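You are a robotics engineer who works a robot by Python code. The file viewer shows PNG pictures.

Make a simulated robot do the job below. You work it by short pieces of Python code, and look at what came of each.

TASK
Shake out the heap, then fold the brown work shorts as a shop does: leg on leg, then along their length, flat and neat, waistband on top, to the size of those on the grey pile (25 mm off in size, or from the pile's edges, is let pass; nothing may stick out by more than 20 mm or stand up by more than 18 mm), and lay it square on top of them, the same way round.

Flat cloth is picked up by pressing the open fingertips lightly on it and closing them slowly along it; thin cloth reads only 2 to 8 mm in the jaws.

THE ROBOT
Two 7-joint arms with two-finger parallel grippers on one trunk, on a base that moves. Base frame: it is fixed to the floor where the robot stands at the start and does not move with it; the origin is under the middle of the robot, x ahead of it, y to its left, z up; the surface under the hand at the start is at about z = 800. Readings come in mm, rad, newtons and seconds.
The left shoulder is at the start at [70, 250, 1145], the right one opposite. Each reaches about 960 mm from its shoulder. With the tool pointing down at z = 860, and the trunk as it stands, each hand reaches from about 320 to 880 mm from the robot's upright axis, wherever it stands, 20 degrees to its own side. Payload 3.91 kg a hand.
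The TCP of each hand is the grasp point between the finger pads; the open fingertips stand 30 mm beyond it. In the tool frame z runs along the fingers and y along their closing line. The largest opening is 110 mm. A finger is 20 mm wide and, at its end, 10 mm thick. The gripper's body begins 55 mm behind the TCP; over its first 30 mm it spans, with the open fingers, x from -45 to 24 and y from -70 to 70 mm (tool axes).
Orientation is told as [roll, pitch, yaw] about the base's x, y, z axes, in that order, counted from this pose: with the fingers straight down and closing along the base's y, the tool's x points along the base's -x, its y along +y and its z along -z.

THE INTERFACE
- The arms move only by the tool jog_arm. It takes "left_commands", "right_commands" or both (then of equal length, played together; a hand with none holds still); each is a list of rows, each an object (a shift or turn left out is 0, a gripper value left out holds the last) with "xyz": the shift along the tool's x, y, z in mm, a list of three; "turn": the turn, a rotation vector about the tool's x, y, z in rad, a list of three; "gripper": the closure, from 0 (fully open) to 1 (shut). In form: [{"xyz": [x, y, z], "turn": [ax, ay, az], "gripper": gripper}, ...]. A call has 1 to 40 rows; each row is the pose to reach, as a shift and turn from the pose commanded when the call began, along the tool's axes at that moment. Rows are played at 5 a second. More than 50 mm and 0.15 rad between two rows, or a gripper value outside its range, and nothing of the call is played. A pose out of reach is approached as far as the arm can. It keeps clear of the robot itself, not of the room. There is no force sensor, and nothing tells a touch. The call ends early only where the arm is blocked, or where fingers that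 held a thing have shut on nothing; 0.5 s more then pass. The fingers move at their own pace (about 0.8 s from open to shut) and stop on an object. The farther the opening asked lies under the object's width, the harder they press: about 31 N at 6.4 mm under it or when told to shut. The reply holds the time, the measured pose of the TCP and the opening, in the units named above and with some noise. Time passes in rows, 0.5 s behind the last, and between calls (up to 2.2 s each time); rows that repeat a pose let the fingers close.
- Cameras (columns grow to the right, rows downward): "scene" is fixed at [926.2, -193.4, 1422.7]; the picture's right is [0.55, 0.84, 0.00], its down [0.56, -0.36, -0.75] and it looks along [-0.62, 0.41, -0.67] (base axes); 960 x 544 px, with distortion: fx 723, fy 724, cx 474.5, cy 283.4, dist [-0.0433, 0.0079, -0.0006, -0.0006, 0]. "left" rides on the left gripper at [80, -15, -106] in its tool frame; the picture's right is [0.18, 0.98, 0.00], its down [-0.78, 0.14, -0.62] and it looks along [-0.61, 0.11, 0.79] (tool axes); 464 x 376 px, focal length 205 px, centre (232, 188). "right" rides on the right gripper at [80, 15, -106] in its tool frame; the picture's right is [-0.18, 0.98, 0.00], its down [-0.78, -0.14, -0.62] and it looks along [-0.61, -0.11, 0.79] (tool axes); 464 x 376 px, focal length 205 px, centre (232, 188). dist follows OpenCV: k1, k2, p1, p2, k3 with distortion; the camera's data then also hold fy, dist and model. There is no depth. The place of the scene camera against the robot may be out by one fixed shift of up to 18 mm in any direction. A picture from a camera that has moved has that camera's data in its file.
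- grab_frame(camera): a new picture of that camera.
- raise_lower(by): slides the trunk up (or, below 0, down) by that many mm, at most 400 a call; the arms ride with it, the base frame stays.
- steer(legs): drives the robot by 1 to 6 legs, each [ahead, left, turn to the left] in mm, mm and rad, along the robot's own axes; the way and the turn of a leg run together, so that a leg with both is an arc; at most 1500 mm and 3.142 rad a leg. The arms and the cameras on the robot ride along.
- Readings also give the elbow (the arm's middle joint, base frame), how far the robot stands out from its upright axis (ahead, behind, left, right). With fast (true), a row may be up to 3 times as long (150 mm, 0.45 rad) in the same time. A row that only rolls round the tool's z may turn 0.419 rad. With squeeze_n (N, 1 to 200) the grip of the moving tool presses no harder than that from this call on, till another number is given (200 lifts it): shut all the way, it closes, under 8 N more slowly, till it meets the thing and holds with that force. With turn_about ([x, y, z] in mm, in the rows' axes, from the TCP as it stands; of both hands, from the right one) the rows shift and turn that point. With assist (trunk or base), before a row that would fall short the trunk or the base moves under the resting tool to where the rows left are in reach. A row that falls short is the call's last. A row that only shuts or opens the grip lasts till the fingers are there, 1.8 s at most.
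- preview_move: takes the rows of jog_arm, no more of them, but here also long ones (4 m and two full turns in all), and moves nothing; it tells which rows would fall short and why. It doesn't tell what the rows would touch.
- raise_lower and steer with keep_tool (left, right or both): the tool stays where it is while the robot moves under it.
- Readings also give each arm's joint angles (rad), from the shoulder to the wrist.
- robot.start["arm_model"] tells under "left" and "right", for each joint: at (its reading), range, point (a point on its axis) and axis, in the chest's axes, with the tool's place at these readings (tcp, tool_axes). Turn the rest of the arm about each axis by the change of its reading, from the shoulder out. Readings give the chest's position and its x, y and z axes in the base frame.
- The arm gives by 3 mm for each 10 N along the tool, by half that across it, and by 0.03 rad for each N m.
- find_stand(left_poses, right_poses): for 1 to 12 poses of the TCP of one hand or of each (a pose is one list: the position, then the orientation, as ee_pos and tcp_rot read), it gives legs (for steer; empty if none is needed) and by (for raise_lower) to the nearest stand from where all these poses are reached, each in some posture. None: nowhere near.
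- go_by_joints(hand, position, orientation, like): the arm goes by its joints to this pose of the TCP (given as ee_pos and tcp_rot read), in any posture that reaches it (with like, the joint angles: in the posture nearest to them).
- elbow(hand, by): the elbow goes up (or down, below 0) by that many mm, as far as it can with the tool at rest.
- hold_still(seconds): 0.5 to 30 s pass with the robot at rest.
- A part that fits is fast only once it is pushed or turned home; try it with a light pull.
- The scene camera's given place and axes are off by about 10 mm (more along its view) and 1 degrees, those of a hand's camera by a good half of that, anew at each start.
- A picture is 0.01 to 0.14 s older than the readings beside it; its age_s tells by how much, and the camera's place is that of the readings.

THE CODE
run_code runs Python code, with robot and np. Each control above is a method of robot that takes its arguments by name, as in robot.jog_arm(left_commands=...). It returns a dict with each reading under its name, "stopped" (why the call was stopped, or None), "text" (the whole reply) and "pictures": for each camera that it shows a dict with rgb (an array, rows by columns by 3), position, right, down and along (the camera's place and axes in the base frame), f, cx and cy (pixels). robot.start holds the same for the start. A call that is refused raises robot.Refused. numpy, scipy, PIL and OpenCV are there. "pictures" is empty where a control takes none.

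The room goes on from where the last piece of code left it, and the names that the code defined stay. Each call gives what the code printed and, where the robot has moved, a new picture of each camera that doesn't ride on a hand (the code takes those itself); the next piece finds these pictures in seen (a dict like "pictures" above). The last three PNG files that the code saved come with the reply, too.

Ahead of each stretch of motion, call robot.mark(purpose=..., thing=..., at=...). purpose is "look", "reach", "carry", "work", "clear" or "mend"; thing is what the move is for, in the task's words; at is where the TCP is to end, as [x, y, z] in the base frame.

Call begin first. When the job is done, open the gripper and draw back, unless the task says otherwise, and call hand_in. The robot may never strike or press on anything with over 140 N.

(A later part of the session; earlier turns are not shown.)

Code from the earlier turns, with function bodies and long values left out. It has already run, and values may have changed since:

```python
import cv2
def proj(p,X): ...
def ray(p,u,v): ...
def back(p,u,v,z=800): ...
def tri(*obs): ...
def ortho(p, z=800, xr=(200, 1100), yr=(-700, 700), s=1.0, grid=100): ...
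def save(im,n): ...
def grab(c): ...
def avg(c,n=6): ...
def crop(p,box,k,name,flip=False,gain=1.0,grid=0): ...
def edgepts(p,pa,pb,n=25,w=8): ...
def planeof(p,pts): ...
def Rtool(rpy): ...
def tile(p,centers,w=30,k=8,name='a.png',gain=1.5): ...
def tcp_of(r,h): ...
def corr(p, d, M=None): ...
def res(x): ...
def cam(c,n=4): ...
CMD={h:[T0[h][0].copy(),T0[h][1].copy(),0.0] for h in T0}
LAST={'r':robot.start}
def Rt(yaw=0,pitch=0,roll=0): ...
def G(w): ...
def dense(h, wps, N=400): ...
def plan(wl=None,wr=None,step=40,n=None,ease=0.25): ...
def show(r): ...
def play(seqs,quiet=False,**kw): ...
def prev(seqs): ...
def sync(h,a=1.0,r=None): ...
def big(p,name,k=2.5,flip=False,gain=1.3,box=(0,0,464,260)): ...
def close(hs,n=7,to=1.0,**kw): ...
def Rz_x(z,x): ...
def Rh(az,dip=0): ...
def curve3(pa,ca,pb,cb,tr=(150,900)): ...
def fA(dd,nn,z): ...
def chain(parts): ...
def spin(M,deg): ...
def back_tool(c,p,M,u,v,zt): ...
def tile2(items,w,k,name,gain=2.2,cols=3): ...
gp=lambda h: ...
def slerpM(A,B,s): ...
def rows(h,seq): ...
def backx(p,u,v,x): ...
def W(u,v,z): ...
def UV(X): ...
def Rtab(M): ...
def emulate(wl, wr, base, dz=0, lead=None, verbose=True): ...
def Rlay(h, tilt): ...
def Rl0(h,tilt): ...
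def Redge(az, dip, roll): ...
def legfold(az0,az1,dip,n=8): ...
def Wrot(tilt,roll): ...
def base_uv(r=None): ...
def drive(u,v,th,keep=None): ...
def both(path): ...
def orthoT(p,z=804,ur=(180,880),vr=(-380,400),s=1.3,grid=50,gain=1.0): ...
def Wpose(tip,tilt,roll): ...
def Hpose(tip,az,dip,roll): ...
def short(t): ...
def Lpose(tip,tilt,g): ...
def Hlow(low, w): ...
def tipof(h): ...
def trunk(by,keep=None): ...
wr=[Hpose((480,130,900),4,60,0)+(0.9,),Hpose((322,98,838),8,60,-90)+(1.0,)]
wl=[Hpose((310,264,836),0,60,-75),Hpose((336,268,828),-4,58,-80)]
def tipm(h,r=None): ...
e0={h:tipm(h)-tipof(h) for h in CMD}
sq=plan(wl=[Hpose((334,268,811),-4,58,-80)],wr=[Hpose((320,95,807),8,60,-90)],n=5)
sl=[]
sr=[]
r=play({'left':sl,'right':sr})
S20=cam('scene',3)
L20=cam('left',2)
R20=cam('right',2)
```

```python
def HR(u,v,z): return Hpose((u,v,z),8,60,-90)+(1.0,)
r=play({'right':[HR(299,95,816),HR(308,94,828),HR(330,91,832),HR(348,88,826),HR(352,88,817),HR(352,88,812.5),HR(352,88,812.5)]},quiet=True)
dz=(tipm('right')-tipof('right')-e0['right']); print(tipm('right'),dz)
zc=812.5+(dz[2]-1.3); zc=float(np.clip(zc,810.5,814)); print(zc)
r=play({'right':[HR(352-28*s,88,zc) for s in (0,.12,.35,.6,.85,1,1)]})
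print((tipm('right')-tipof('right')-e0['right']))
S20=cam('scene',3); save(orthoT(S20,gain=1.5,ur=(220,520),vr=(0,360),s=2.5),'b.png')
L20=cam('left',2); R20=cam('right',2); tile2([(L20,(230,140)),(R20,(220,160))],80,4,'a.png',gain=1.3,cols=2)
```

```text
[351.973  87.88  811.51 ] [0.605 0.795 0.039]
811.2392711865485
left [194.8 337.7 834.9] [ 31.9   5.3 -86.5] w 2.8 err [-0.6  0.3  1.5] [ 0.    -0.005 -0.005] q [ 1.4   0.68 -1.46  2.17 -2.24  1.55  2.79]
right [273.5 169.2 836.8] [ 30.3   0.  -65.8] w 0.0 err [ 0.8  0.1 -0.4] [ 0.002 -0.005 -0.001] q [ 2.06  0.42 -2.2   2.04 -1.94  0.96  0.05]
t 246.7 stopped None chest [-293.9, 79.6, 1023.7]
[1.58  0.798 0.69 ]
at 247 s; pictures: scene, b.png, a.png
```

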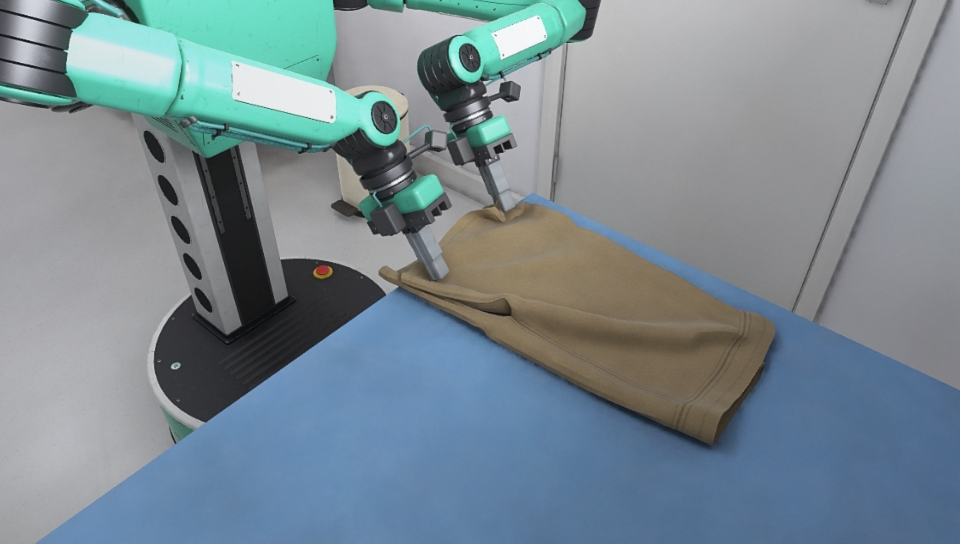

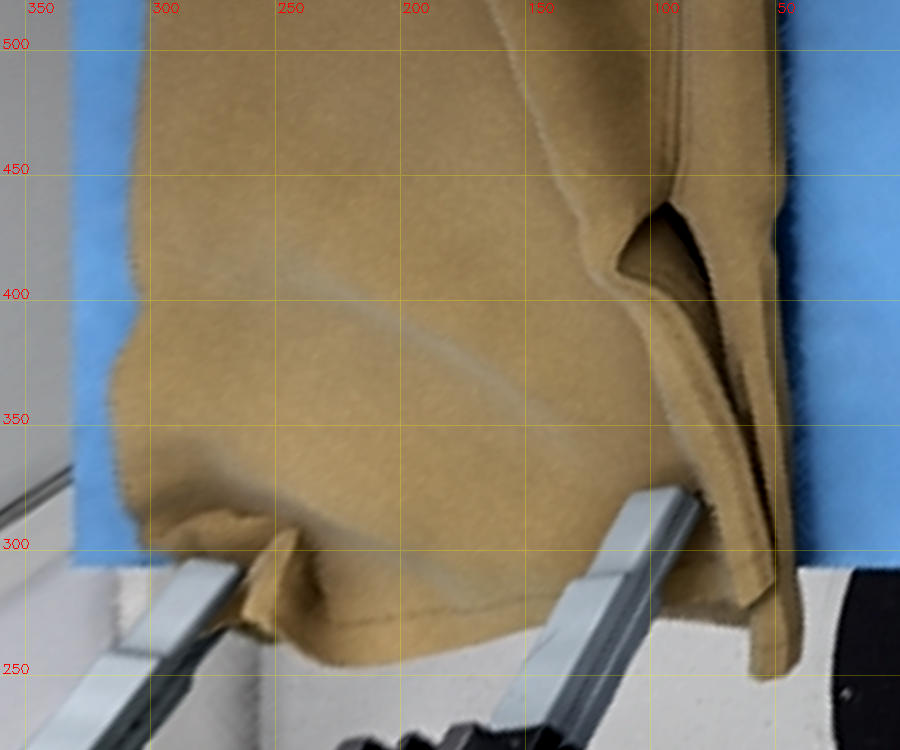

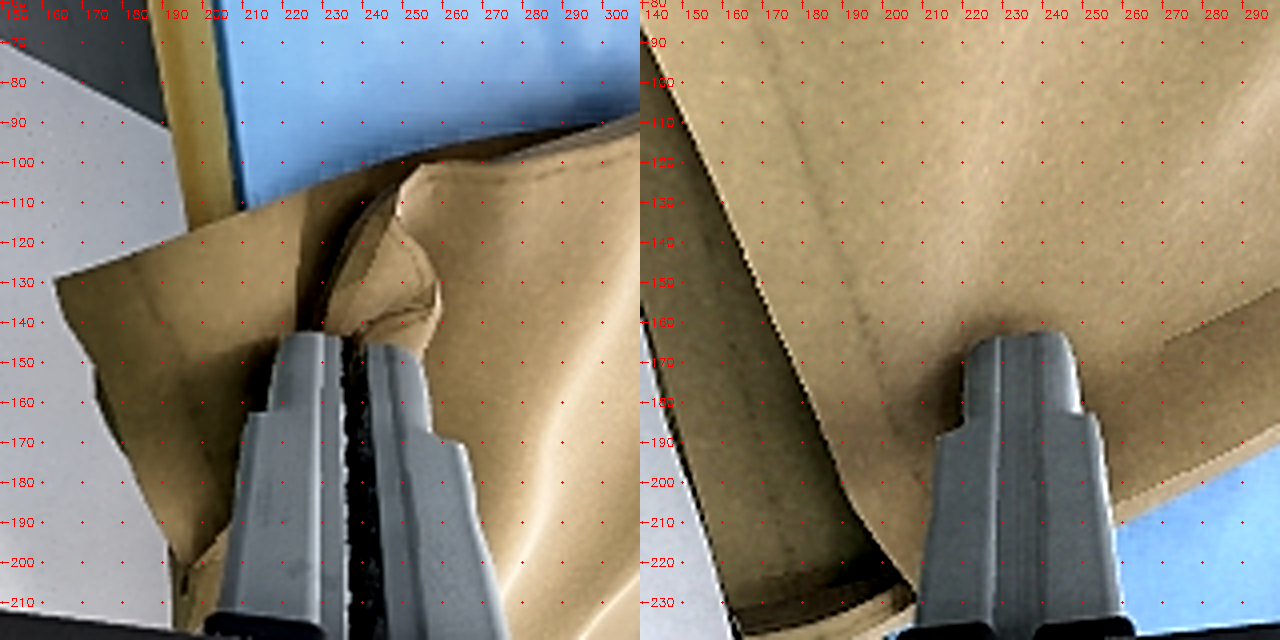

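```python
L20=cam('left',3)
print([UV(back(L20,163,129.5,z)).round(1) for z in (803,795,788)],UV(back(L20,210,112,803)).round(1))
def Rv(tilt=0,roll=-90,az=0): return Redge(az,90-tilt,roll)
def Tip(tip,M,g=None): return (W(*tip)-30*M[:,2],M,g)
wl=[Hpose((292,269,822),-4,55,-80),Hpose((272,272,822),-5,44,-80),Hpose((264,274,811),-6,35,-80)]
wr=[Hpose((324,88,826),8,62,-90)+(1.0,),Tip((326,86,845),Rv(12),G(30)),Tip((330,86,842),Rv(0),G(56))]
sq=plan(wl=wl,wr=wr,step=18); r=prev(sq)
if 'every row' in r['text']:
    robot.mark(purpose='work',thing='lay the upper hem corner on the lower one',at=[float(a) for a in wl[-1][0]])
    r=play(sq)
    S20=cam('scene',3); save(orthoT(S20,gain=1.5,ur=(220,520),vr=(0,360),s=2.5),'b.png')
    L21=cam('left',3); R21=cam('right',2); tile2([(L21,(240,140)),(R21,(230,160))],90,4,'a.png',gain=1.3,cols=2)
```

```text
[array([255.2, 297.2, 803. ]), array([256.8, 293.9, 795. ]), array([258.2, 291. , 788. ])] [285.8 299.6 803. ]
every row is in reach
left [151.9 332.5 827.6] [ 54.2   8.2 -85.6] w 2.8 err [-0.6 -0.1 -0.6] [-0.     0.007 -0.001] q [ 1.28  0.74 -1.58  2.42 -2.82  1.59  2.95]
right [292.7 175.4 870.1] [  0.1  -0.2 -73.8] w 57.0 err [ 0.   0.4 -1.9] [-0.003 -0.003 -0.001] q [ 2.01  0.38 -2.06  1.66 -1.18  1.24 -0.45]
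t 250.6 stopped None chest [-293.4, 80.0, 1023.7]
at 251 s; pictures: scene, b.png, a.png
```

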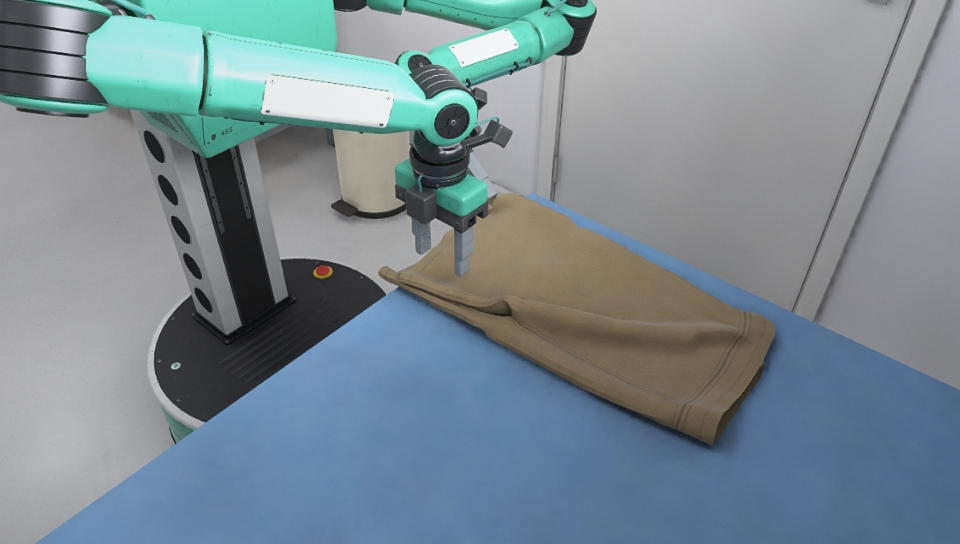

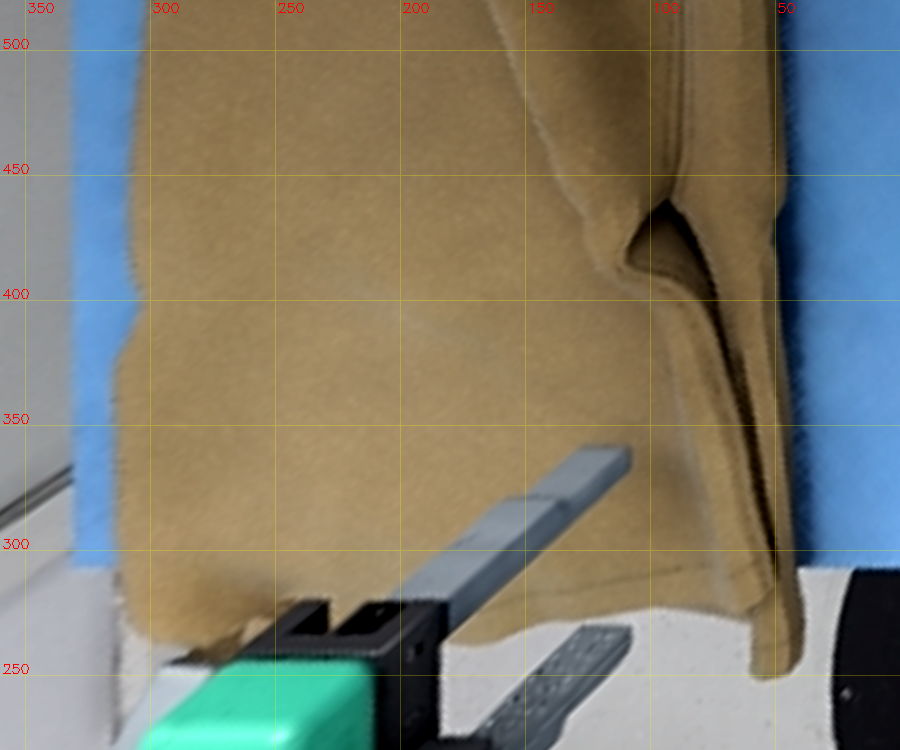

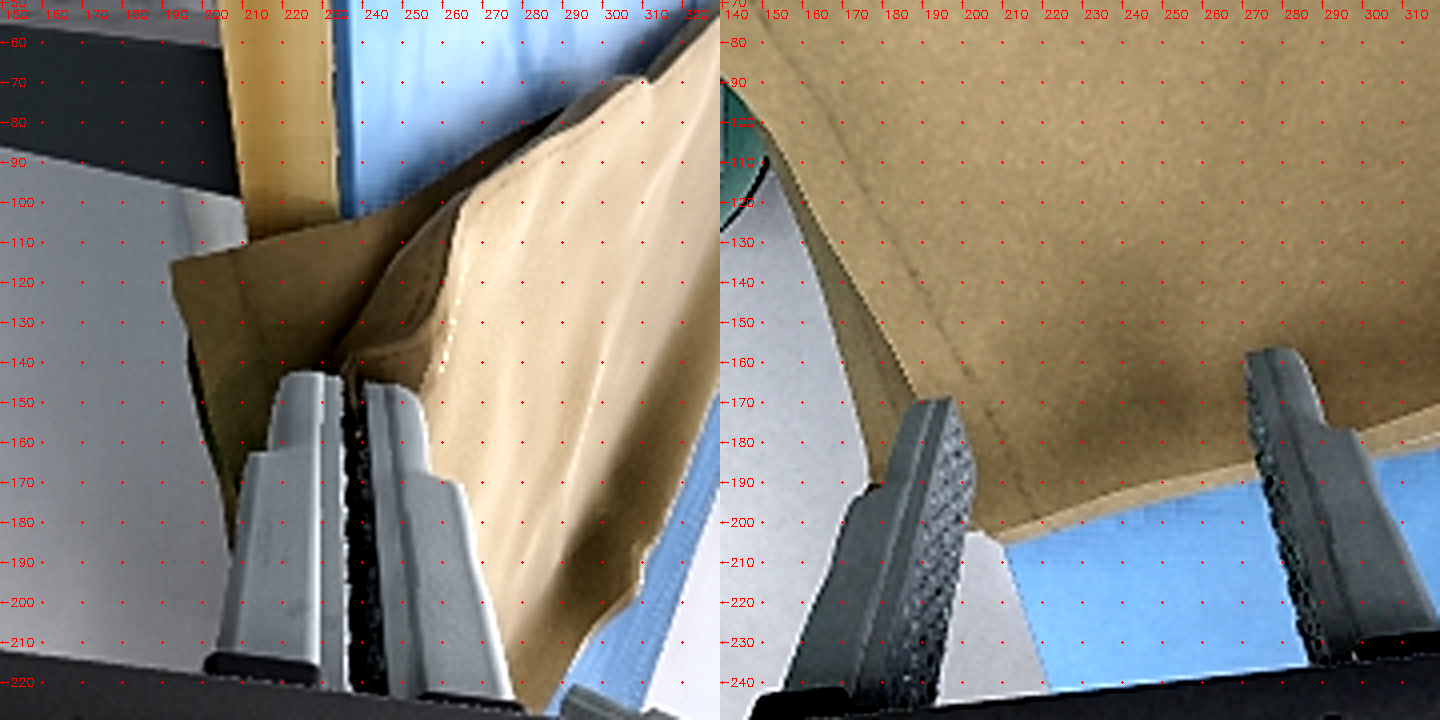

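```python
S21=cam('scene',5); save(orthoT(S21,gain=1.6,z=812,ur=(220,780),vr=(0,360),s=1.7),'a.png')
for base,dz in (((-190,200,0),0),((-175,200,0),60),((-160,190,0),120),((-200,220,0),0)):
    du=base[0]+262; dv=base[1]-157
    for tl in (30,):
        wl=[Hpose((280+du,272+dv,830+dz),-4,58,-75),Hpose((275,275,822),-4,58,-75),Hpose((280,170,990),-6,56,-30),Hpose((285,50,1115),-10,56,0),Hpose((285,-45,1055),-12,54,15),Hpose((285,150,925),-4,58,-40),Hpose((272,280,815),-4,55,-78)]
        wr=[Tip((500+du,150+dv,900+dz),Rv(tl,0)),Tip((680,237,803),Rv(tl+3,0)),Tip((682,150,900),Rv(tl,0)),Tip((684,50,1000),Rv(tl,0)),Tip((684,-40,935),Rv(tl,0)),Tip((684,100,870),Rv(tl,0)),Tip((684,180,810),Rv(tl+3,0))]
        print(base,dz,tl,short(emulate(wl,wr,base,dz)).replace('(1 is at the shoulder)','').replace('hand would fall short','')[:220])
```

```text
(-190, 200, 0) 0 30 OK
(-175, 200, 0) 60 30 OK
(-160, 190, 0) 120 30 OK
(-200, 220, 0) 0 30 OK
at 251 s; pictures: scene, a.png
```

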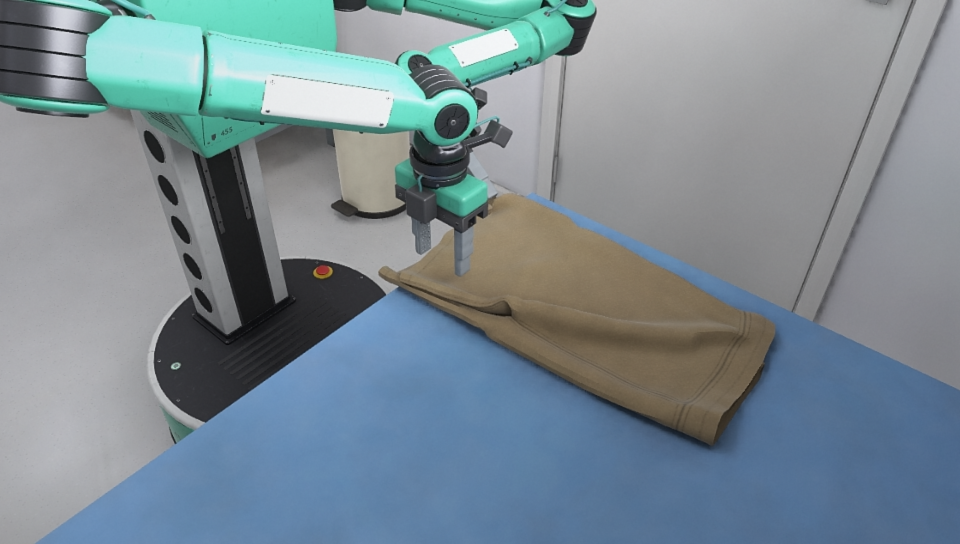

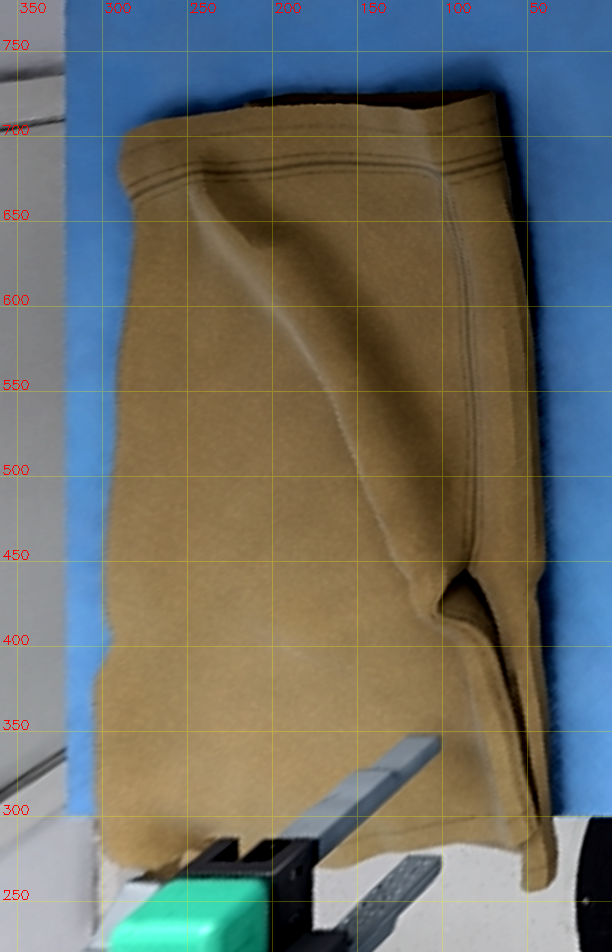

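```python
sq=plan(wl=[Hpose((272,274,822),-4,58,-76)],wr=[Tip((380,110,890),Rv(15,-50),G(56)),Tip((540,185,900),Rv(30,0),G(56))]); r=prev(sq)
if 'every row' in r['text']:
    robot.mark(purpose='mend',thing='upper waistband corner, to roll the fold back to the centre seam',at=[float(a) for a in W(660,262,828)])
    r=play(sq,quiet=True)
    r=drive(-195,208,0,keep='left')
    sq=plan(wr=[Tip((672,258,862),Rv(33,0),G(56))]); r=prev(sq)
    if 'every row' in r['text']:
        r=play(sq)
        R22=cam('right',4); S22=cam('scene',3); big(R22,'a.png',k=2.5,gain=1.6)
        save(np.hstack([orthoT(p,gain=1.6,z=806,ur=(560,780),vr=(150,350),s=3) for p in (R22,S22)]),'b.png')
```

```text
every row is in reach
base [-197.3  213.3   -0.1] [-249.2, 149.5, 0.282] None
left uv [257.3 273.9 847.4] 2.8
right uv [592.  235.4 925.8] 57.0
every row is in reach
left [170.  334.2 847.6] [ 31.    7.5 -89.9] w 2.8 err [-0.2 -0.9  0.2] [ 0.002  0.004 -0.001] q [ 1.4   0.52 -1.46  2.36 -2.21  1.78  2.99]
right [558.2 430.9 886.6] [   0.3   33.1 -163.8] w 57.0 err [ 1.1 -0.5 -0.6] [-0.003 -0.003 -0.004] q [ 1.81 -0.14 -2.16  0.7  -1.38  0.97  0.89]
t 259.1 stopped None chest [-242.7, 148.2, 1023.5]
at 259 s; pictures: scene, a.png, b.png
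```

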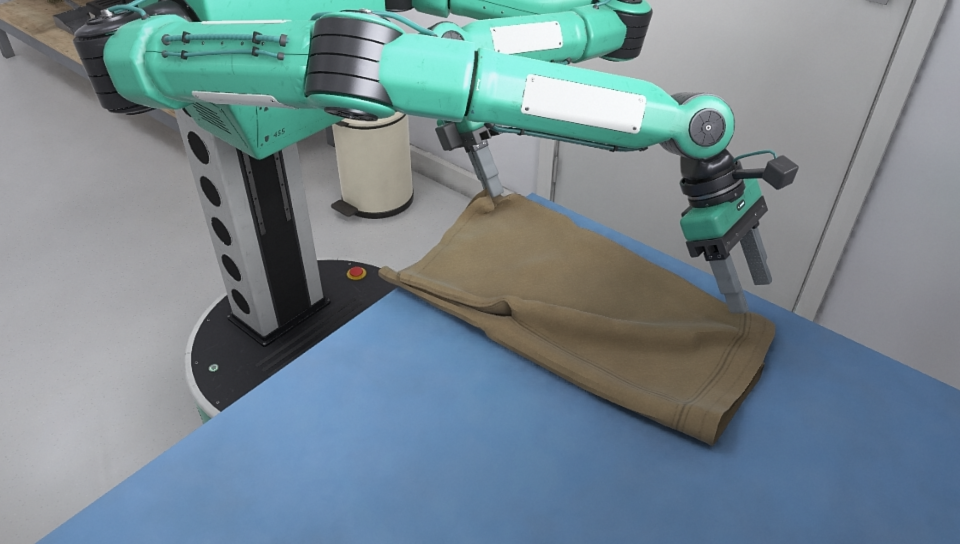

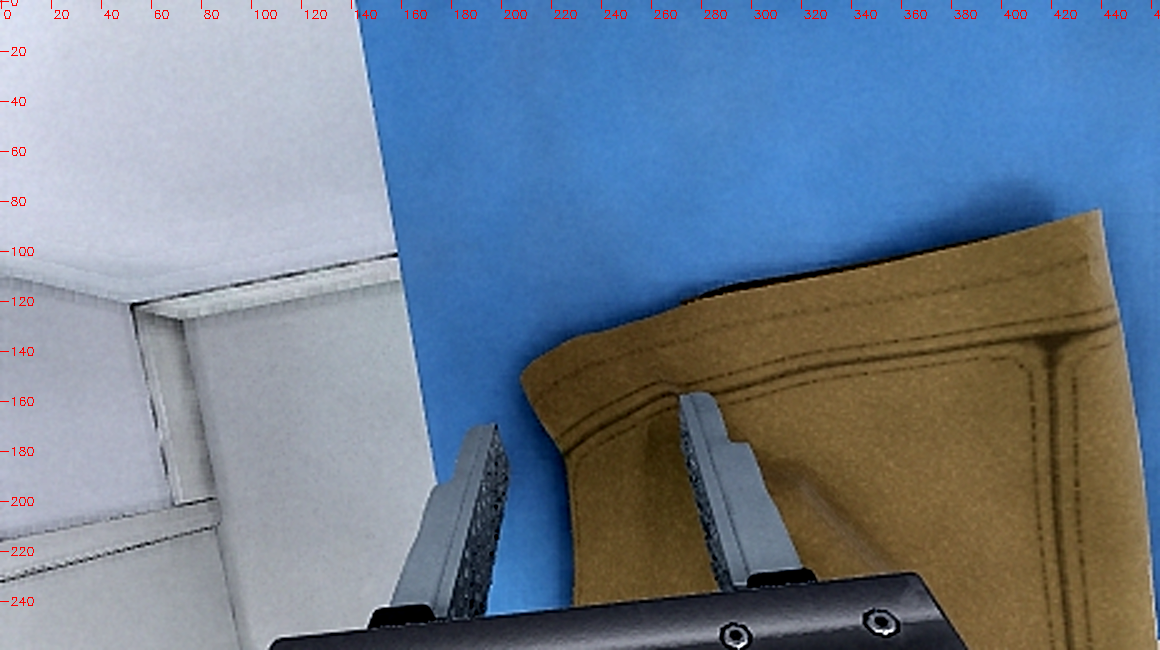

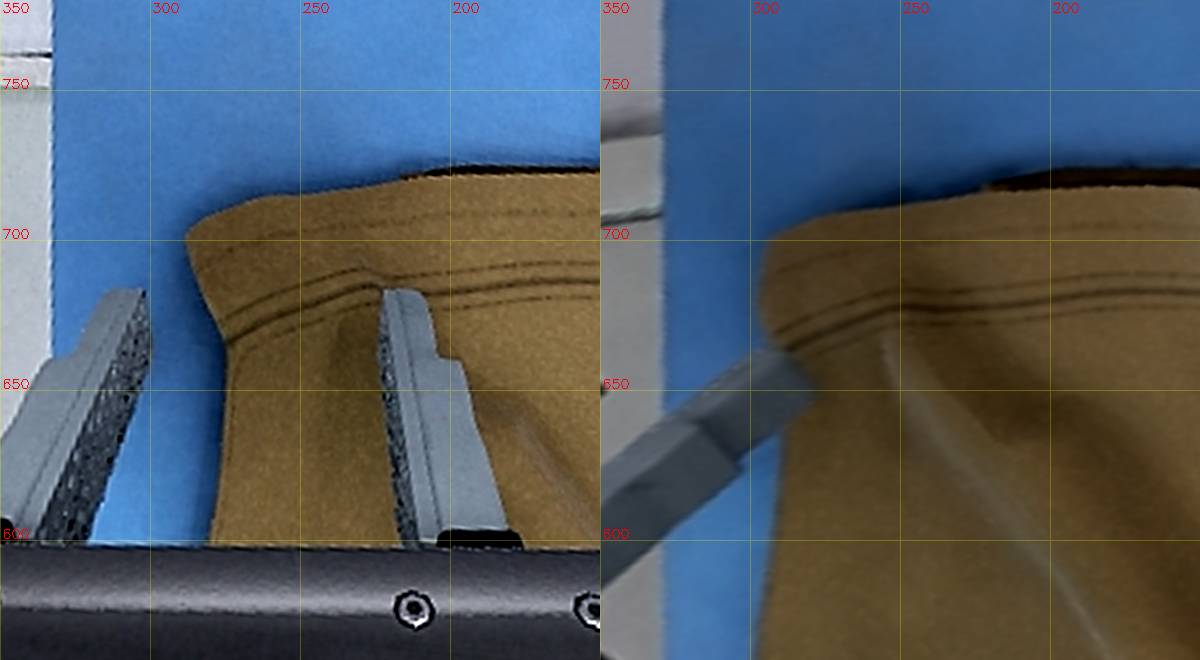

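```python
import inspect
print(tipof('left'), tipof('right'), base_uv())
```

```text
[273.12  272.807 822.   ] [672. 258. 862.] [-197.232  213.309   -0.115]
at 259 s; pictures: none, as the robot has not moved
```

```python
ps=cam('scene',4); pl=cam('left',4); pr=cam('right',4)
save(ps['rgb'],'s.png')
save(orthoT(ps,806,(200,820),(-150,400),1.6,50,1.6),'o.png')
save(np.hstack([cv2.resize(pl['rgb'],None,fx=2,fy=2,interpolation=cv2.INTER_CUBIC),cv2.resize(pr['rgb'],None,fx=2,fy=2,interpolation=cv2.INTER_CUBIC)]),'h.png')
```

```text
at 259 s; pictures: s.png, o.png, h.png
```

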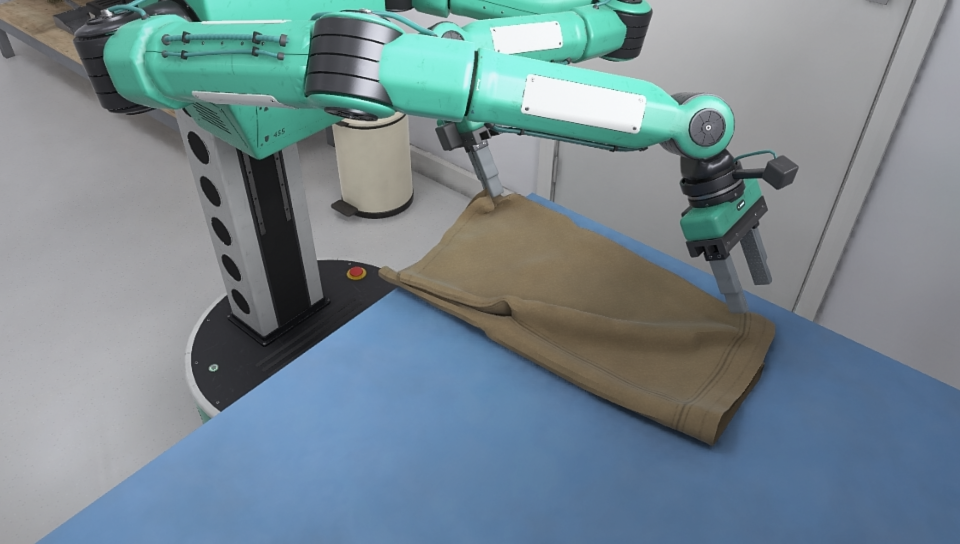

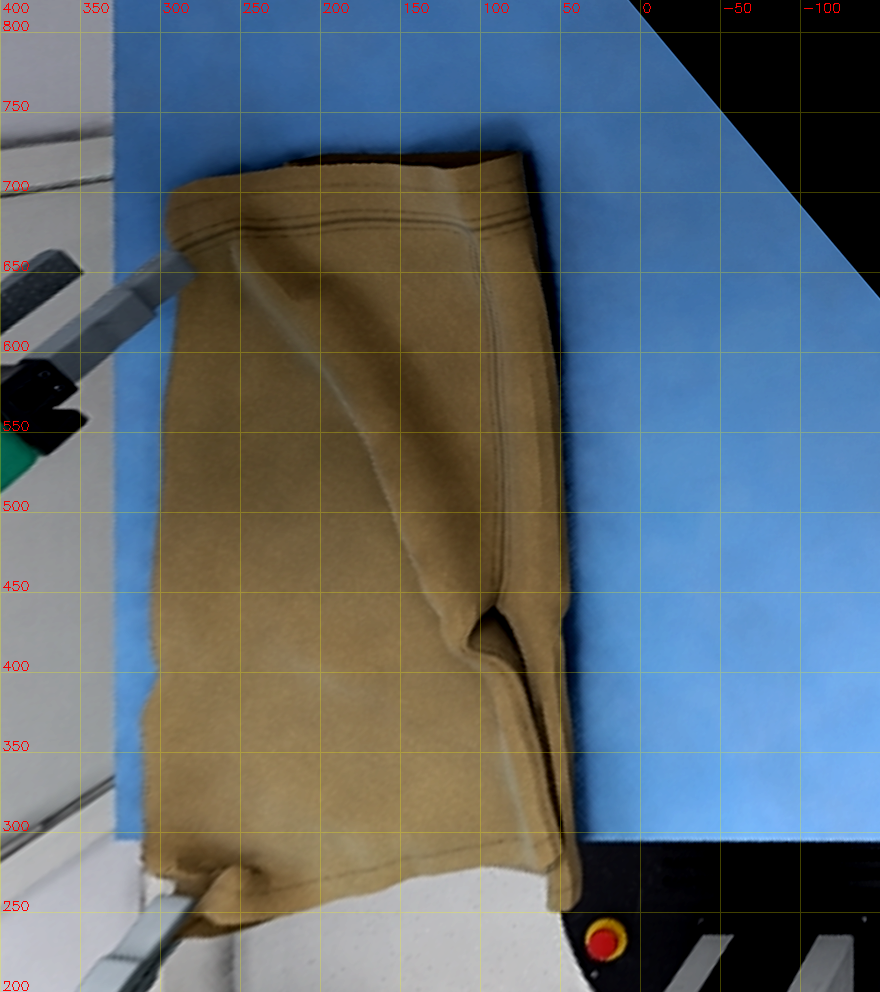

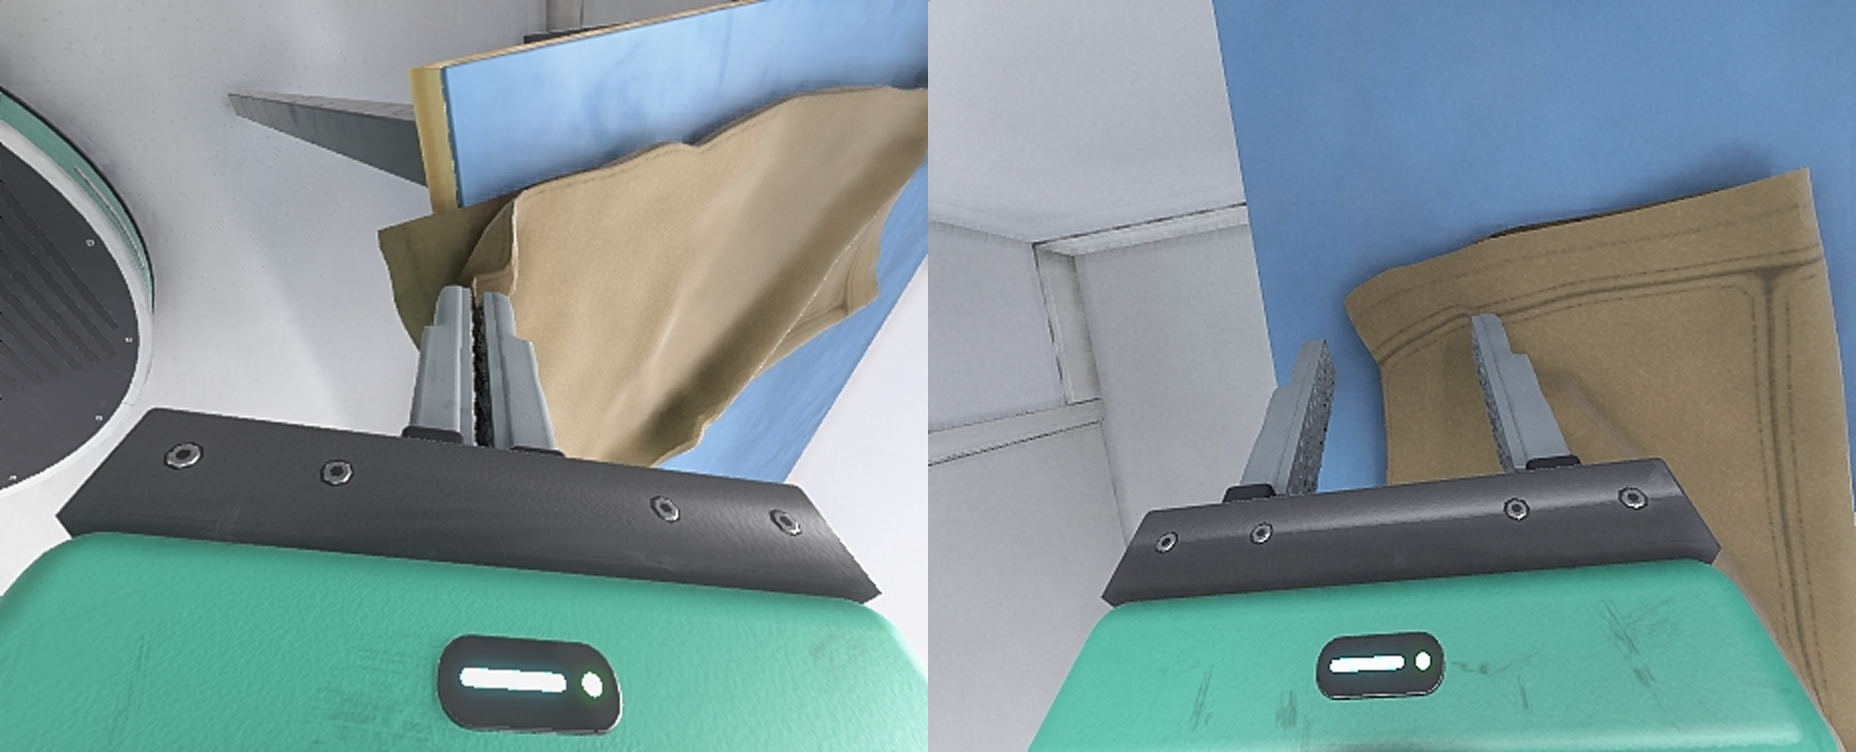

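```python
a=orthoT(pr,805,(600,780),(150,340),4,20,1.5); b=orthoT(ps,805,(600,780),(150,340),4,20,1.5)
save(np.hstack([a,b]),'o.png')
print(tipm('right'),LAST['r']['right_grip_width'])
print(CMD['right'][1].round(2))
```

```text
[672.967 257.06  861.474] 57.0
[[ 0.81  0.28  0.52]
 [ 0.23 -0.96  0.15]
 [ 0.54 -0.   -0.84]]
at 259 s; pictures: o.png
```

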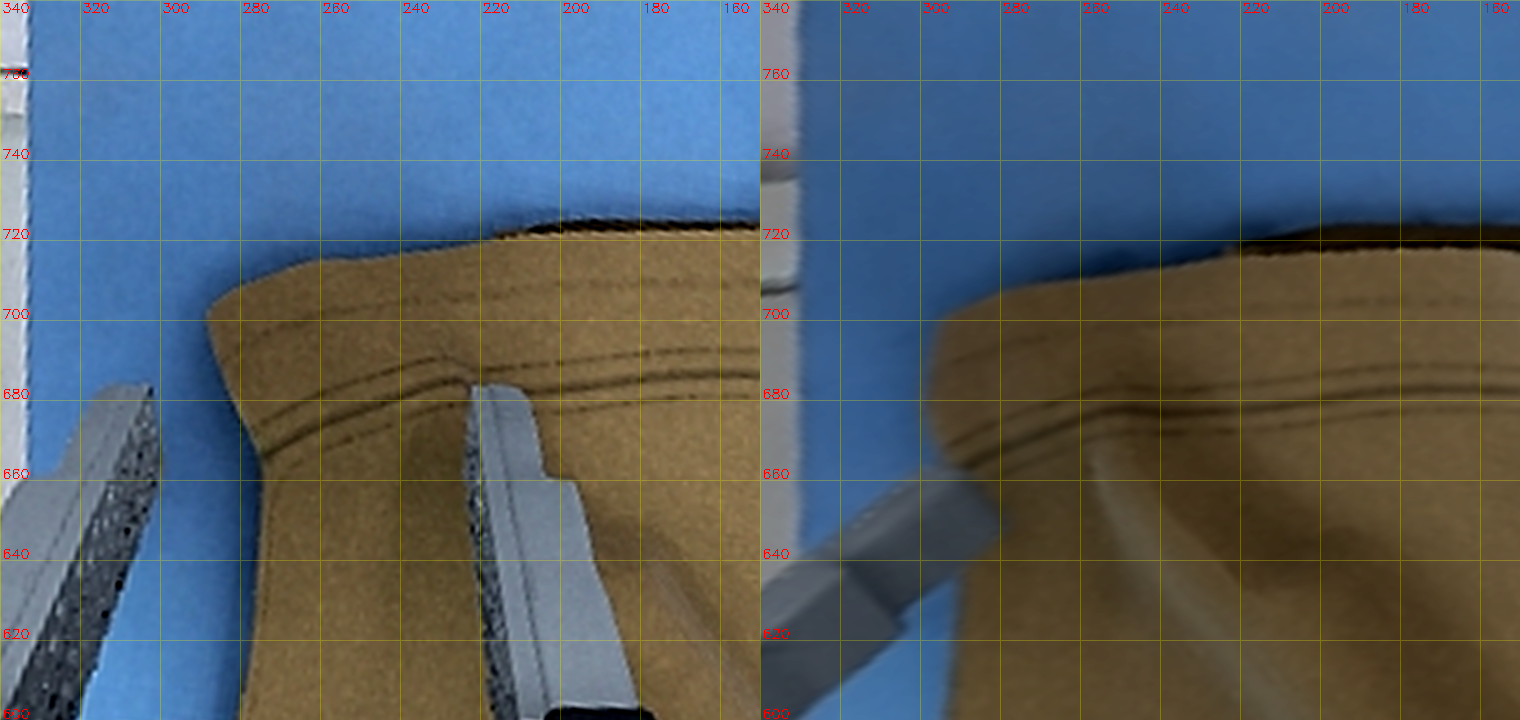

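```python
M=Rv(30,0)
robot.mark(purpose="mend",thing="upper waist corner of the brown work shorts",at=[float(x) for x in Tip((684,266,806),M)[0]])
s=plan(wr=[Tip((683,268,830),M,G(56)),Tip((684,268,806.5),M,G(56))],step=18)
r=play(s); print(tipm('right'),tipof('right'))
pr=cam('right',3); ps=cam('scene',3)
save(cv2.resize(pr['rgb'],None,fx=2.5,fy=2.5,interpolation=cv2.INTER_CUBIC),'h.png')
crop(ps,(620,220,860,460),4,'c.png',gain=1.4)
```

```text
left [169.1 333.8 847.9] [ 31.1   7.5 -89.8] w 2.8 err [-1.1 -1.3  0.5] [0.002 0.002 0.   ] q [ 1.4   0.52 -1.46  2.36 -2.22  1.78  2.99]
right [568.6 443.7 836.7] [   0.2   30.5 -163.8] w 56.8 err [ 1.5 -1.   4.2] [-0.001 -0.009 -0.003] q [ 1.66 -0.25 -2.13  0.42 -1.35  1.    0.73]
t 260.3 stopped None chest [-243.7, 147.9, 1023.6]
[685.364 266.465 810.846] [684.  268.  806.5]
at 260 s; pictures: scene, h.png, c.png
```

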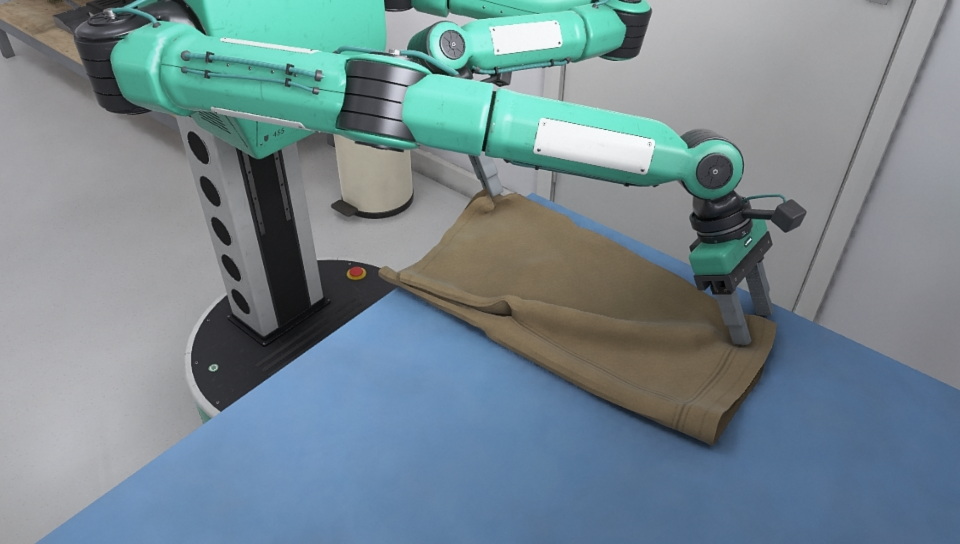

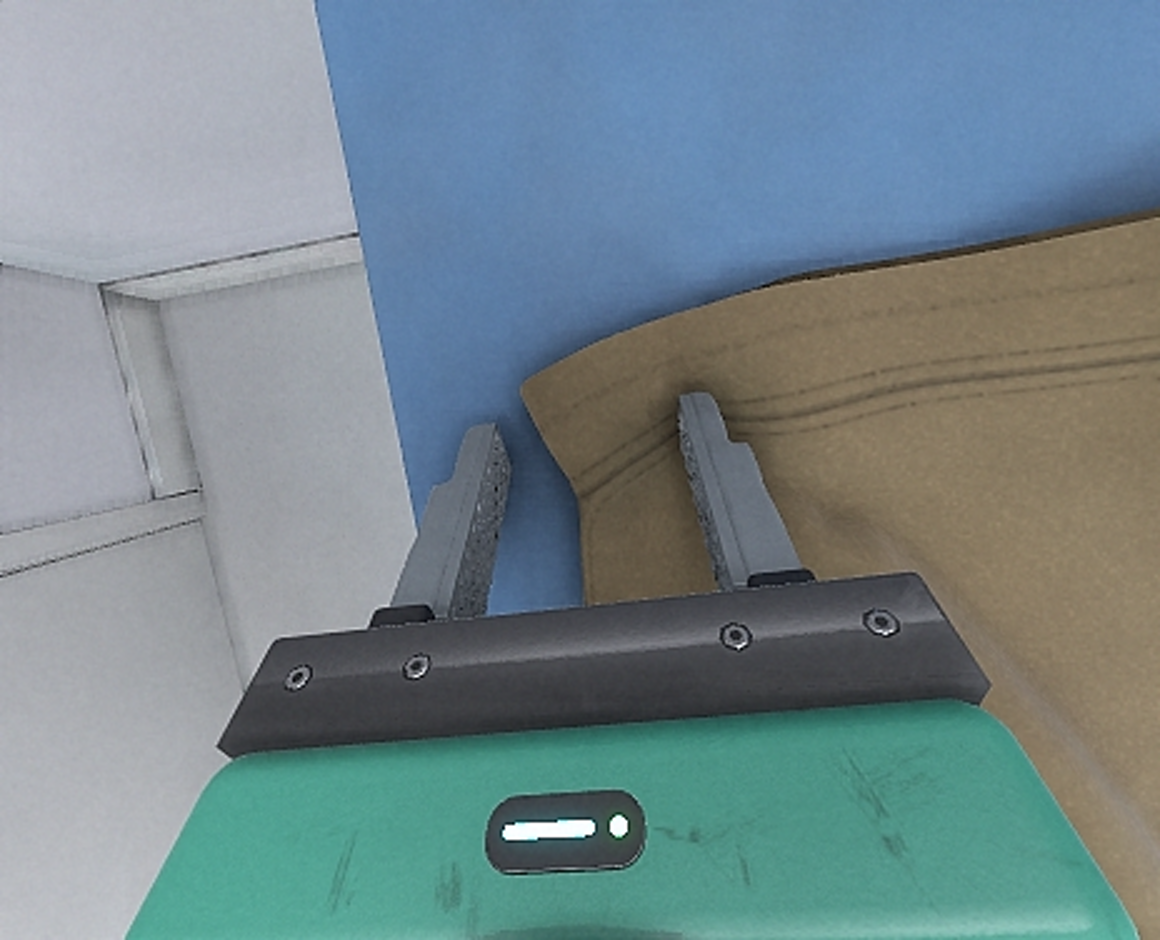

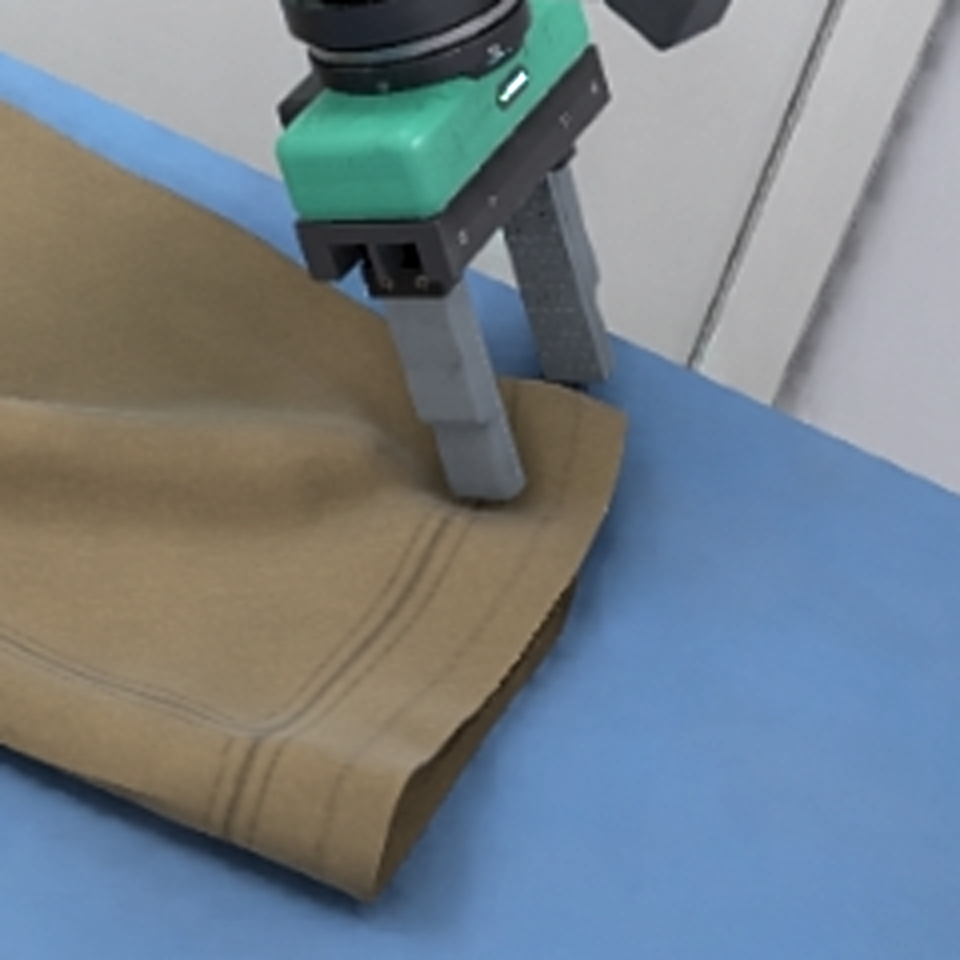

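```python
M=CMD['right'][1]; n=9; seq=[]
for i in range(1,n+1):
    f=i/n; w=56*(1-f)
    seq.append(Tip((684,268-25*f,808.5),M,G(w)))
seq.append(seq[-1])
r=play({'right':seq}); print(tipm('right'),tipof('right'))
pr=cam('right',3); ps=cam('scene',3)
save(cv2.resize(pr['rgb'],None,fx=2.5,fy=2.5,interpolation=cv2.INTER_CUBIC),'h.png')
crop(ps,(620,220,860,460),4,'c.png',gain=1.4)
```

```text
left [170.1 334.2 847.4] [ 31.    7.5 -89.8] w 2.8 err [-0.1 -0.9 -0. ] [0.002 0.004 0.001] q [ 1.4   0.52 -1.46  2.36 -2.21  1.78  2.99]
right [574.7 421.  837. ] [   0.2   30.3 -163.7] w 8.2 err [0.6 0.3 2.5] [-0.001 -0.006 -0.001] q [ 1.7  -0.16 -2.14  0.55 -1.37  0.97  0.77]
t 262.4 stopped None chest [-243.2, 147.8, 1023.3]
[684.782 243.025 811.101] [684.  243.  808.5]
at 263 s; pictures: scene, h.png, c.png
```

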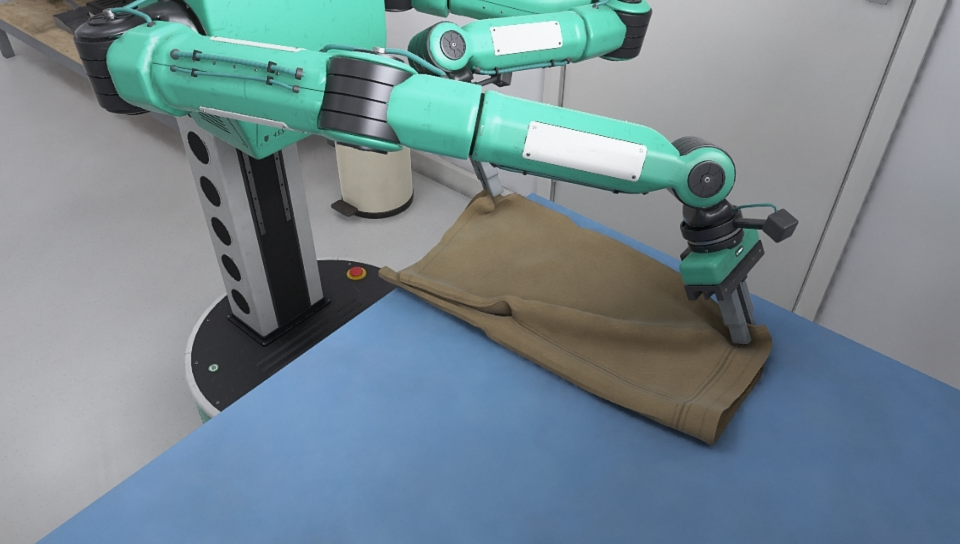

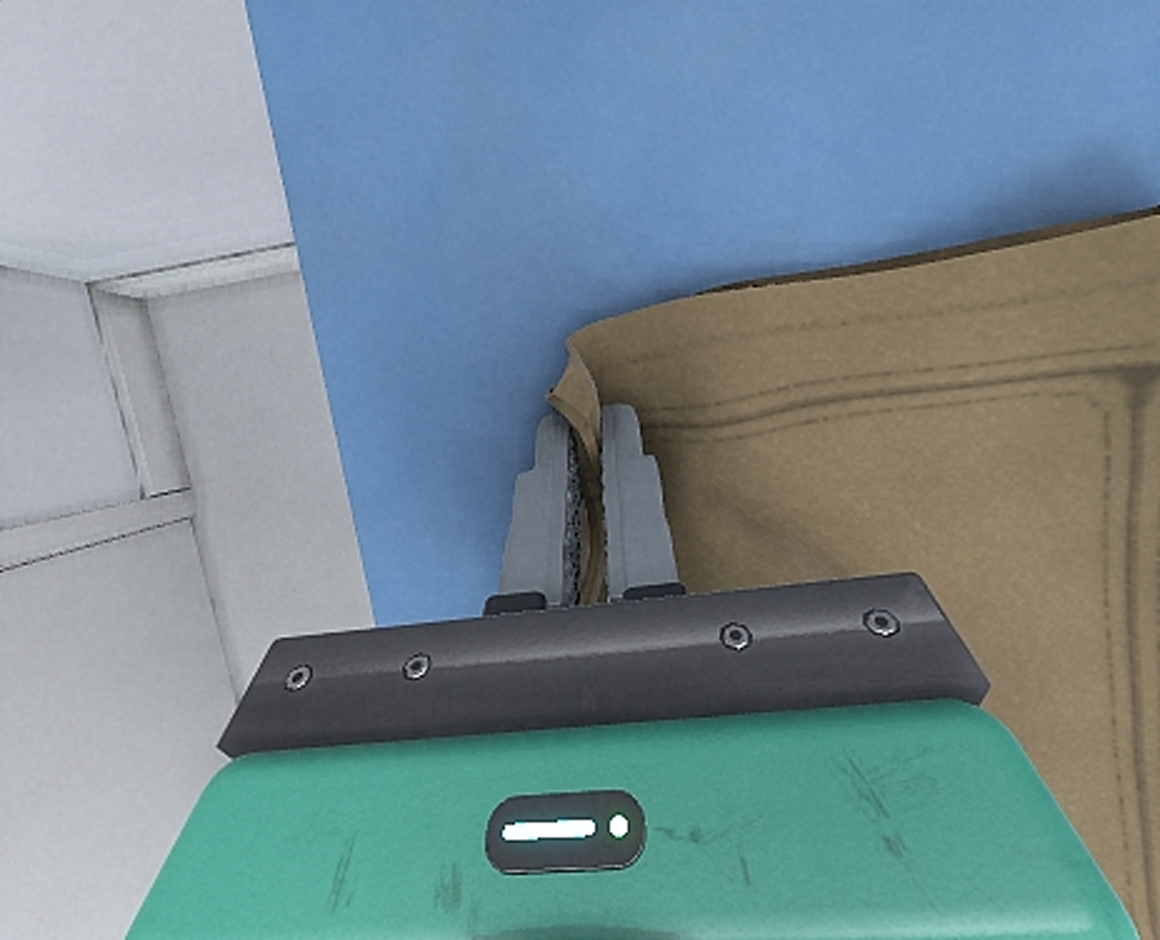

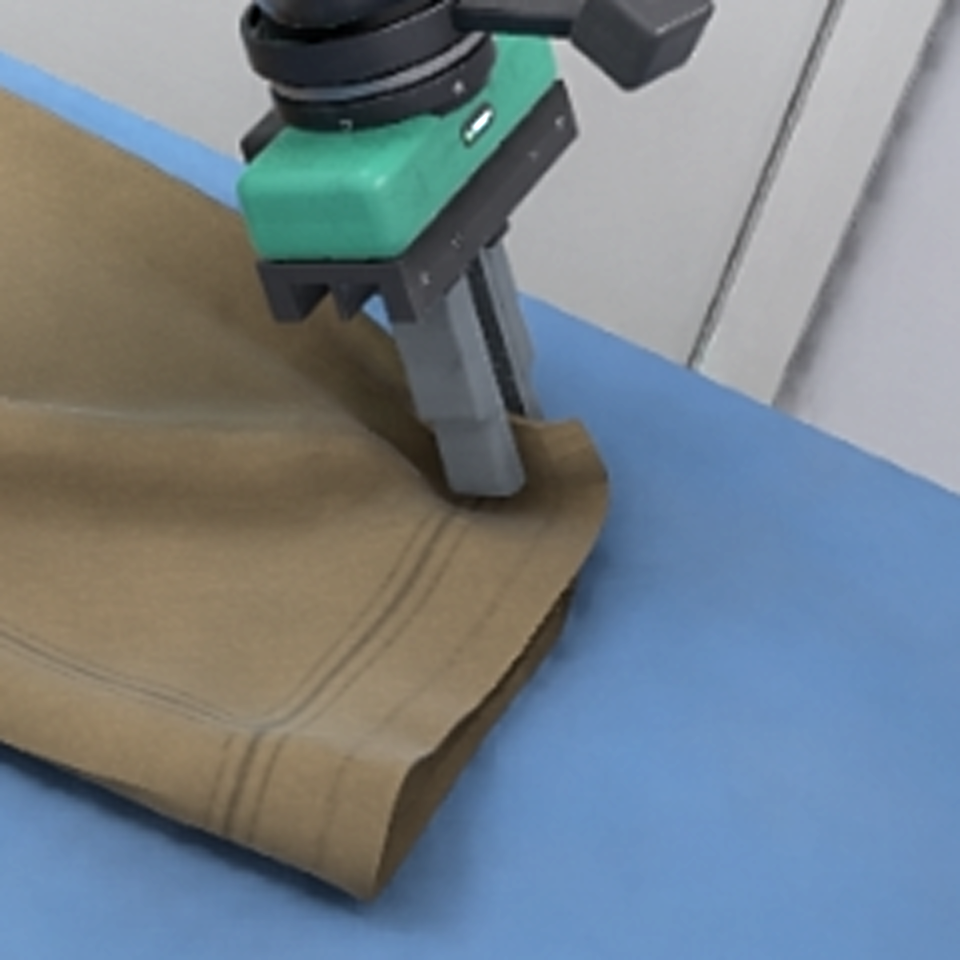

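```python
Mr=Rv(30,0)
def HP(u,v,h,roll,dip=55,az=-4): 
    p,M=Hpose((u,v,800+h),az,dip,roll); return (p,M,1.0)
def WP(u,v,h,tilt=30): return Tip((u,v,800+h),Rv(tilt,0),1.0)
A1=dict(wl=[HP(272,245,75,-66),HP(276,165,170,-42)],wr=[WP(684,222,42),WP(684,160,100)],step=22)
A2=dict(wl=[HP(282,90,250,-20),HP(284,35,302,-8),HP(282,-12,272,-4)],wr=[WP(684,105,150),WP(684,55,178),WP(684,5,134)],step=22)
B1=dict(wl=[HP(280,20,255,-10),HP(272,130,145,-40)],wr=[WP(684,28,132),WP(684,85,76)],step=22)
B2=dict(wl=[HP(262,240,45,-70),HP(262,280,20,-76)],wr=[WP(684,140,26),WP(684,172,14)],step=22)
sqs,ok=chain([A1,A2,B1,B2]); print([len(s['left']) for s in sqs])
```

```text
every row is in reach
[12, 17, 13, 14]
at 263 s; pictures: scene
```

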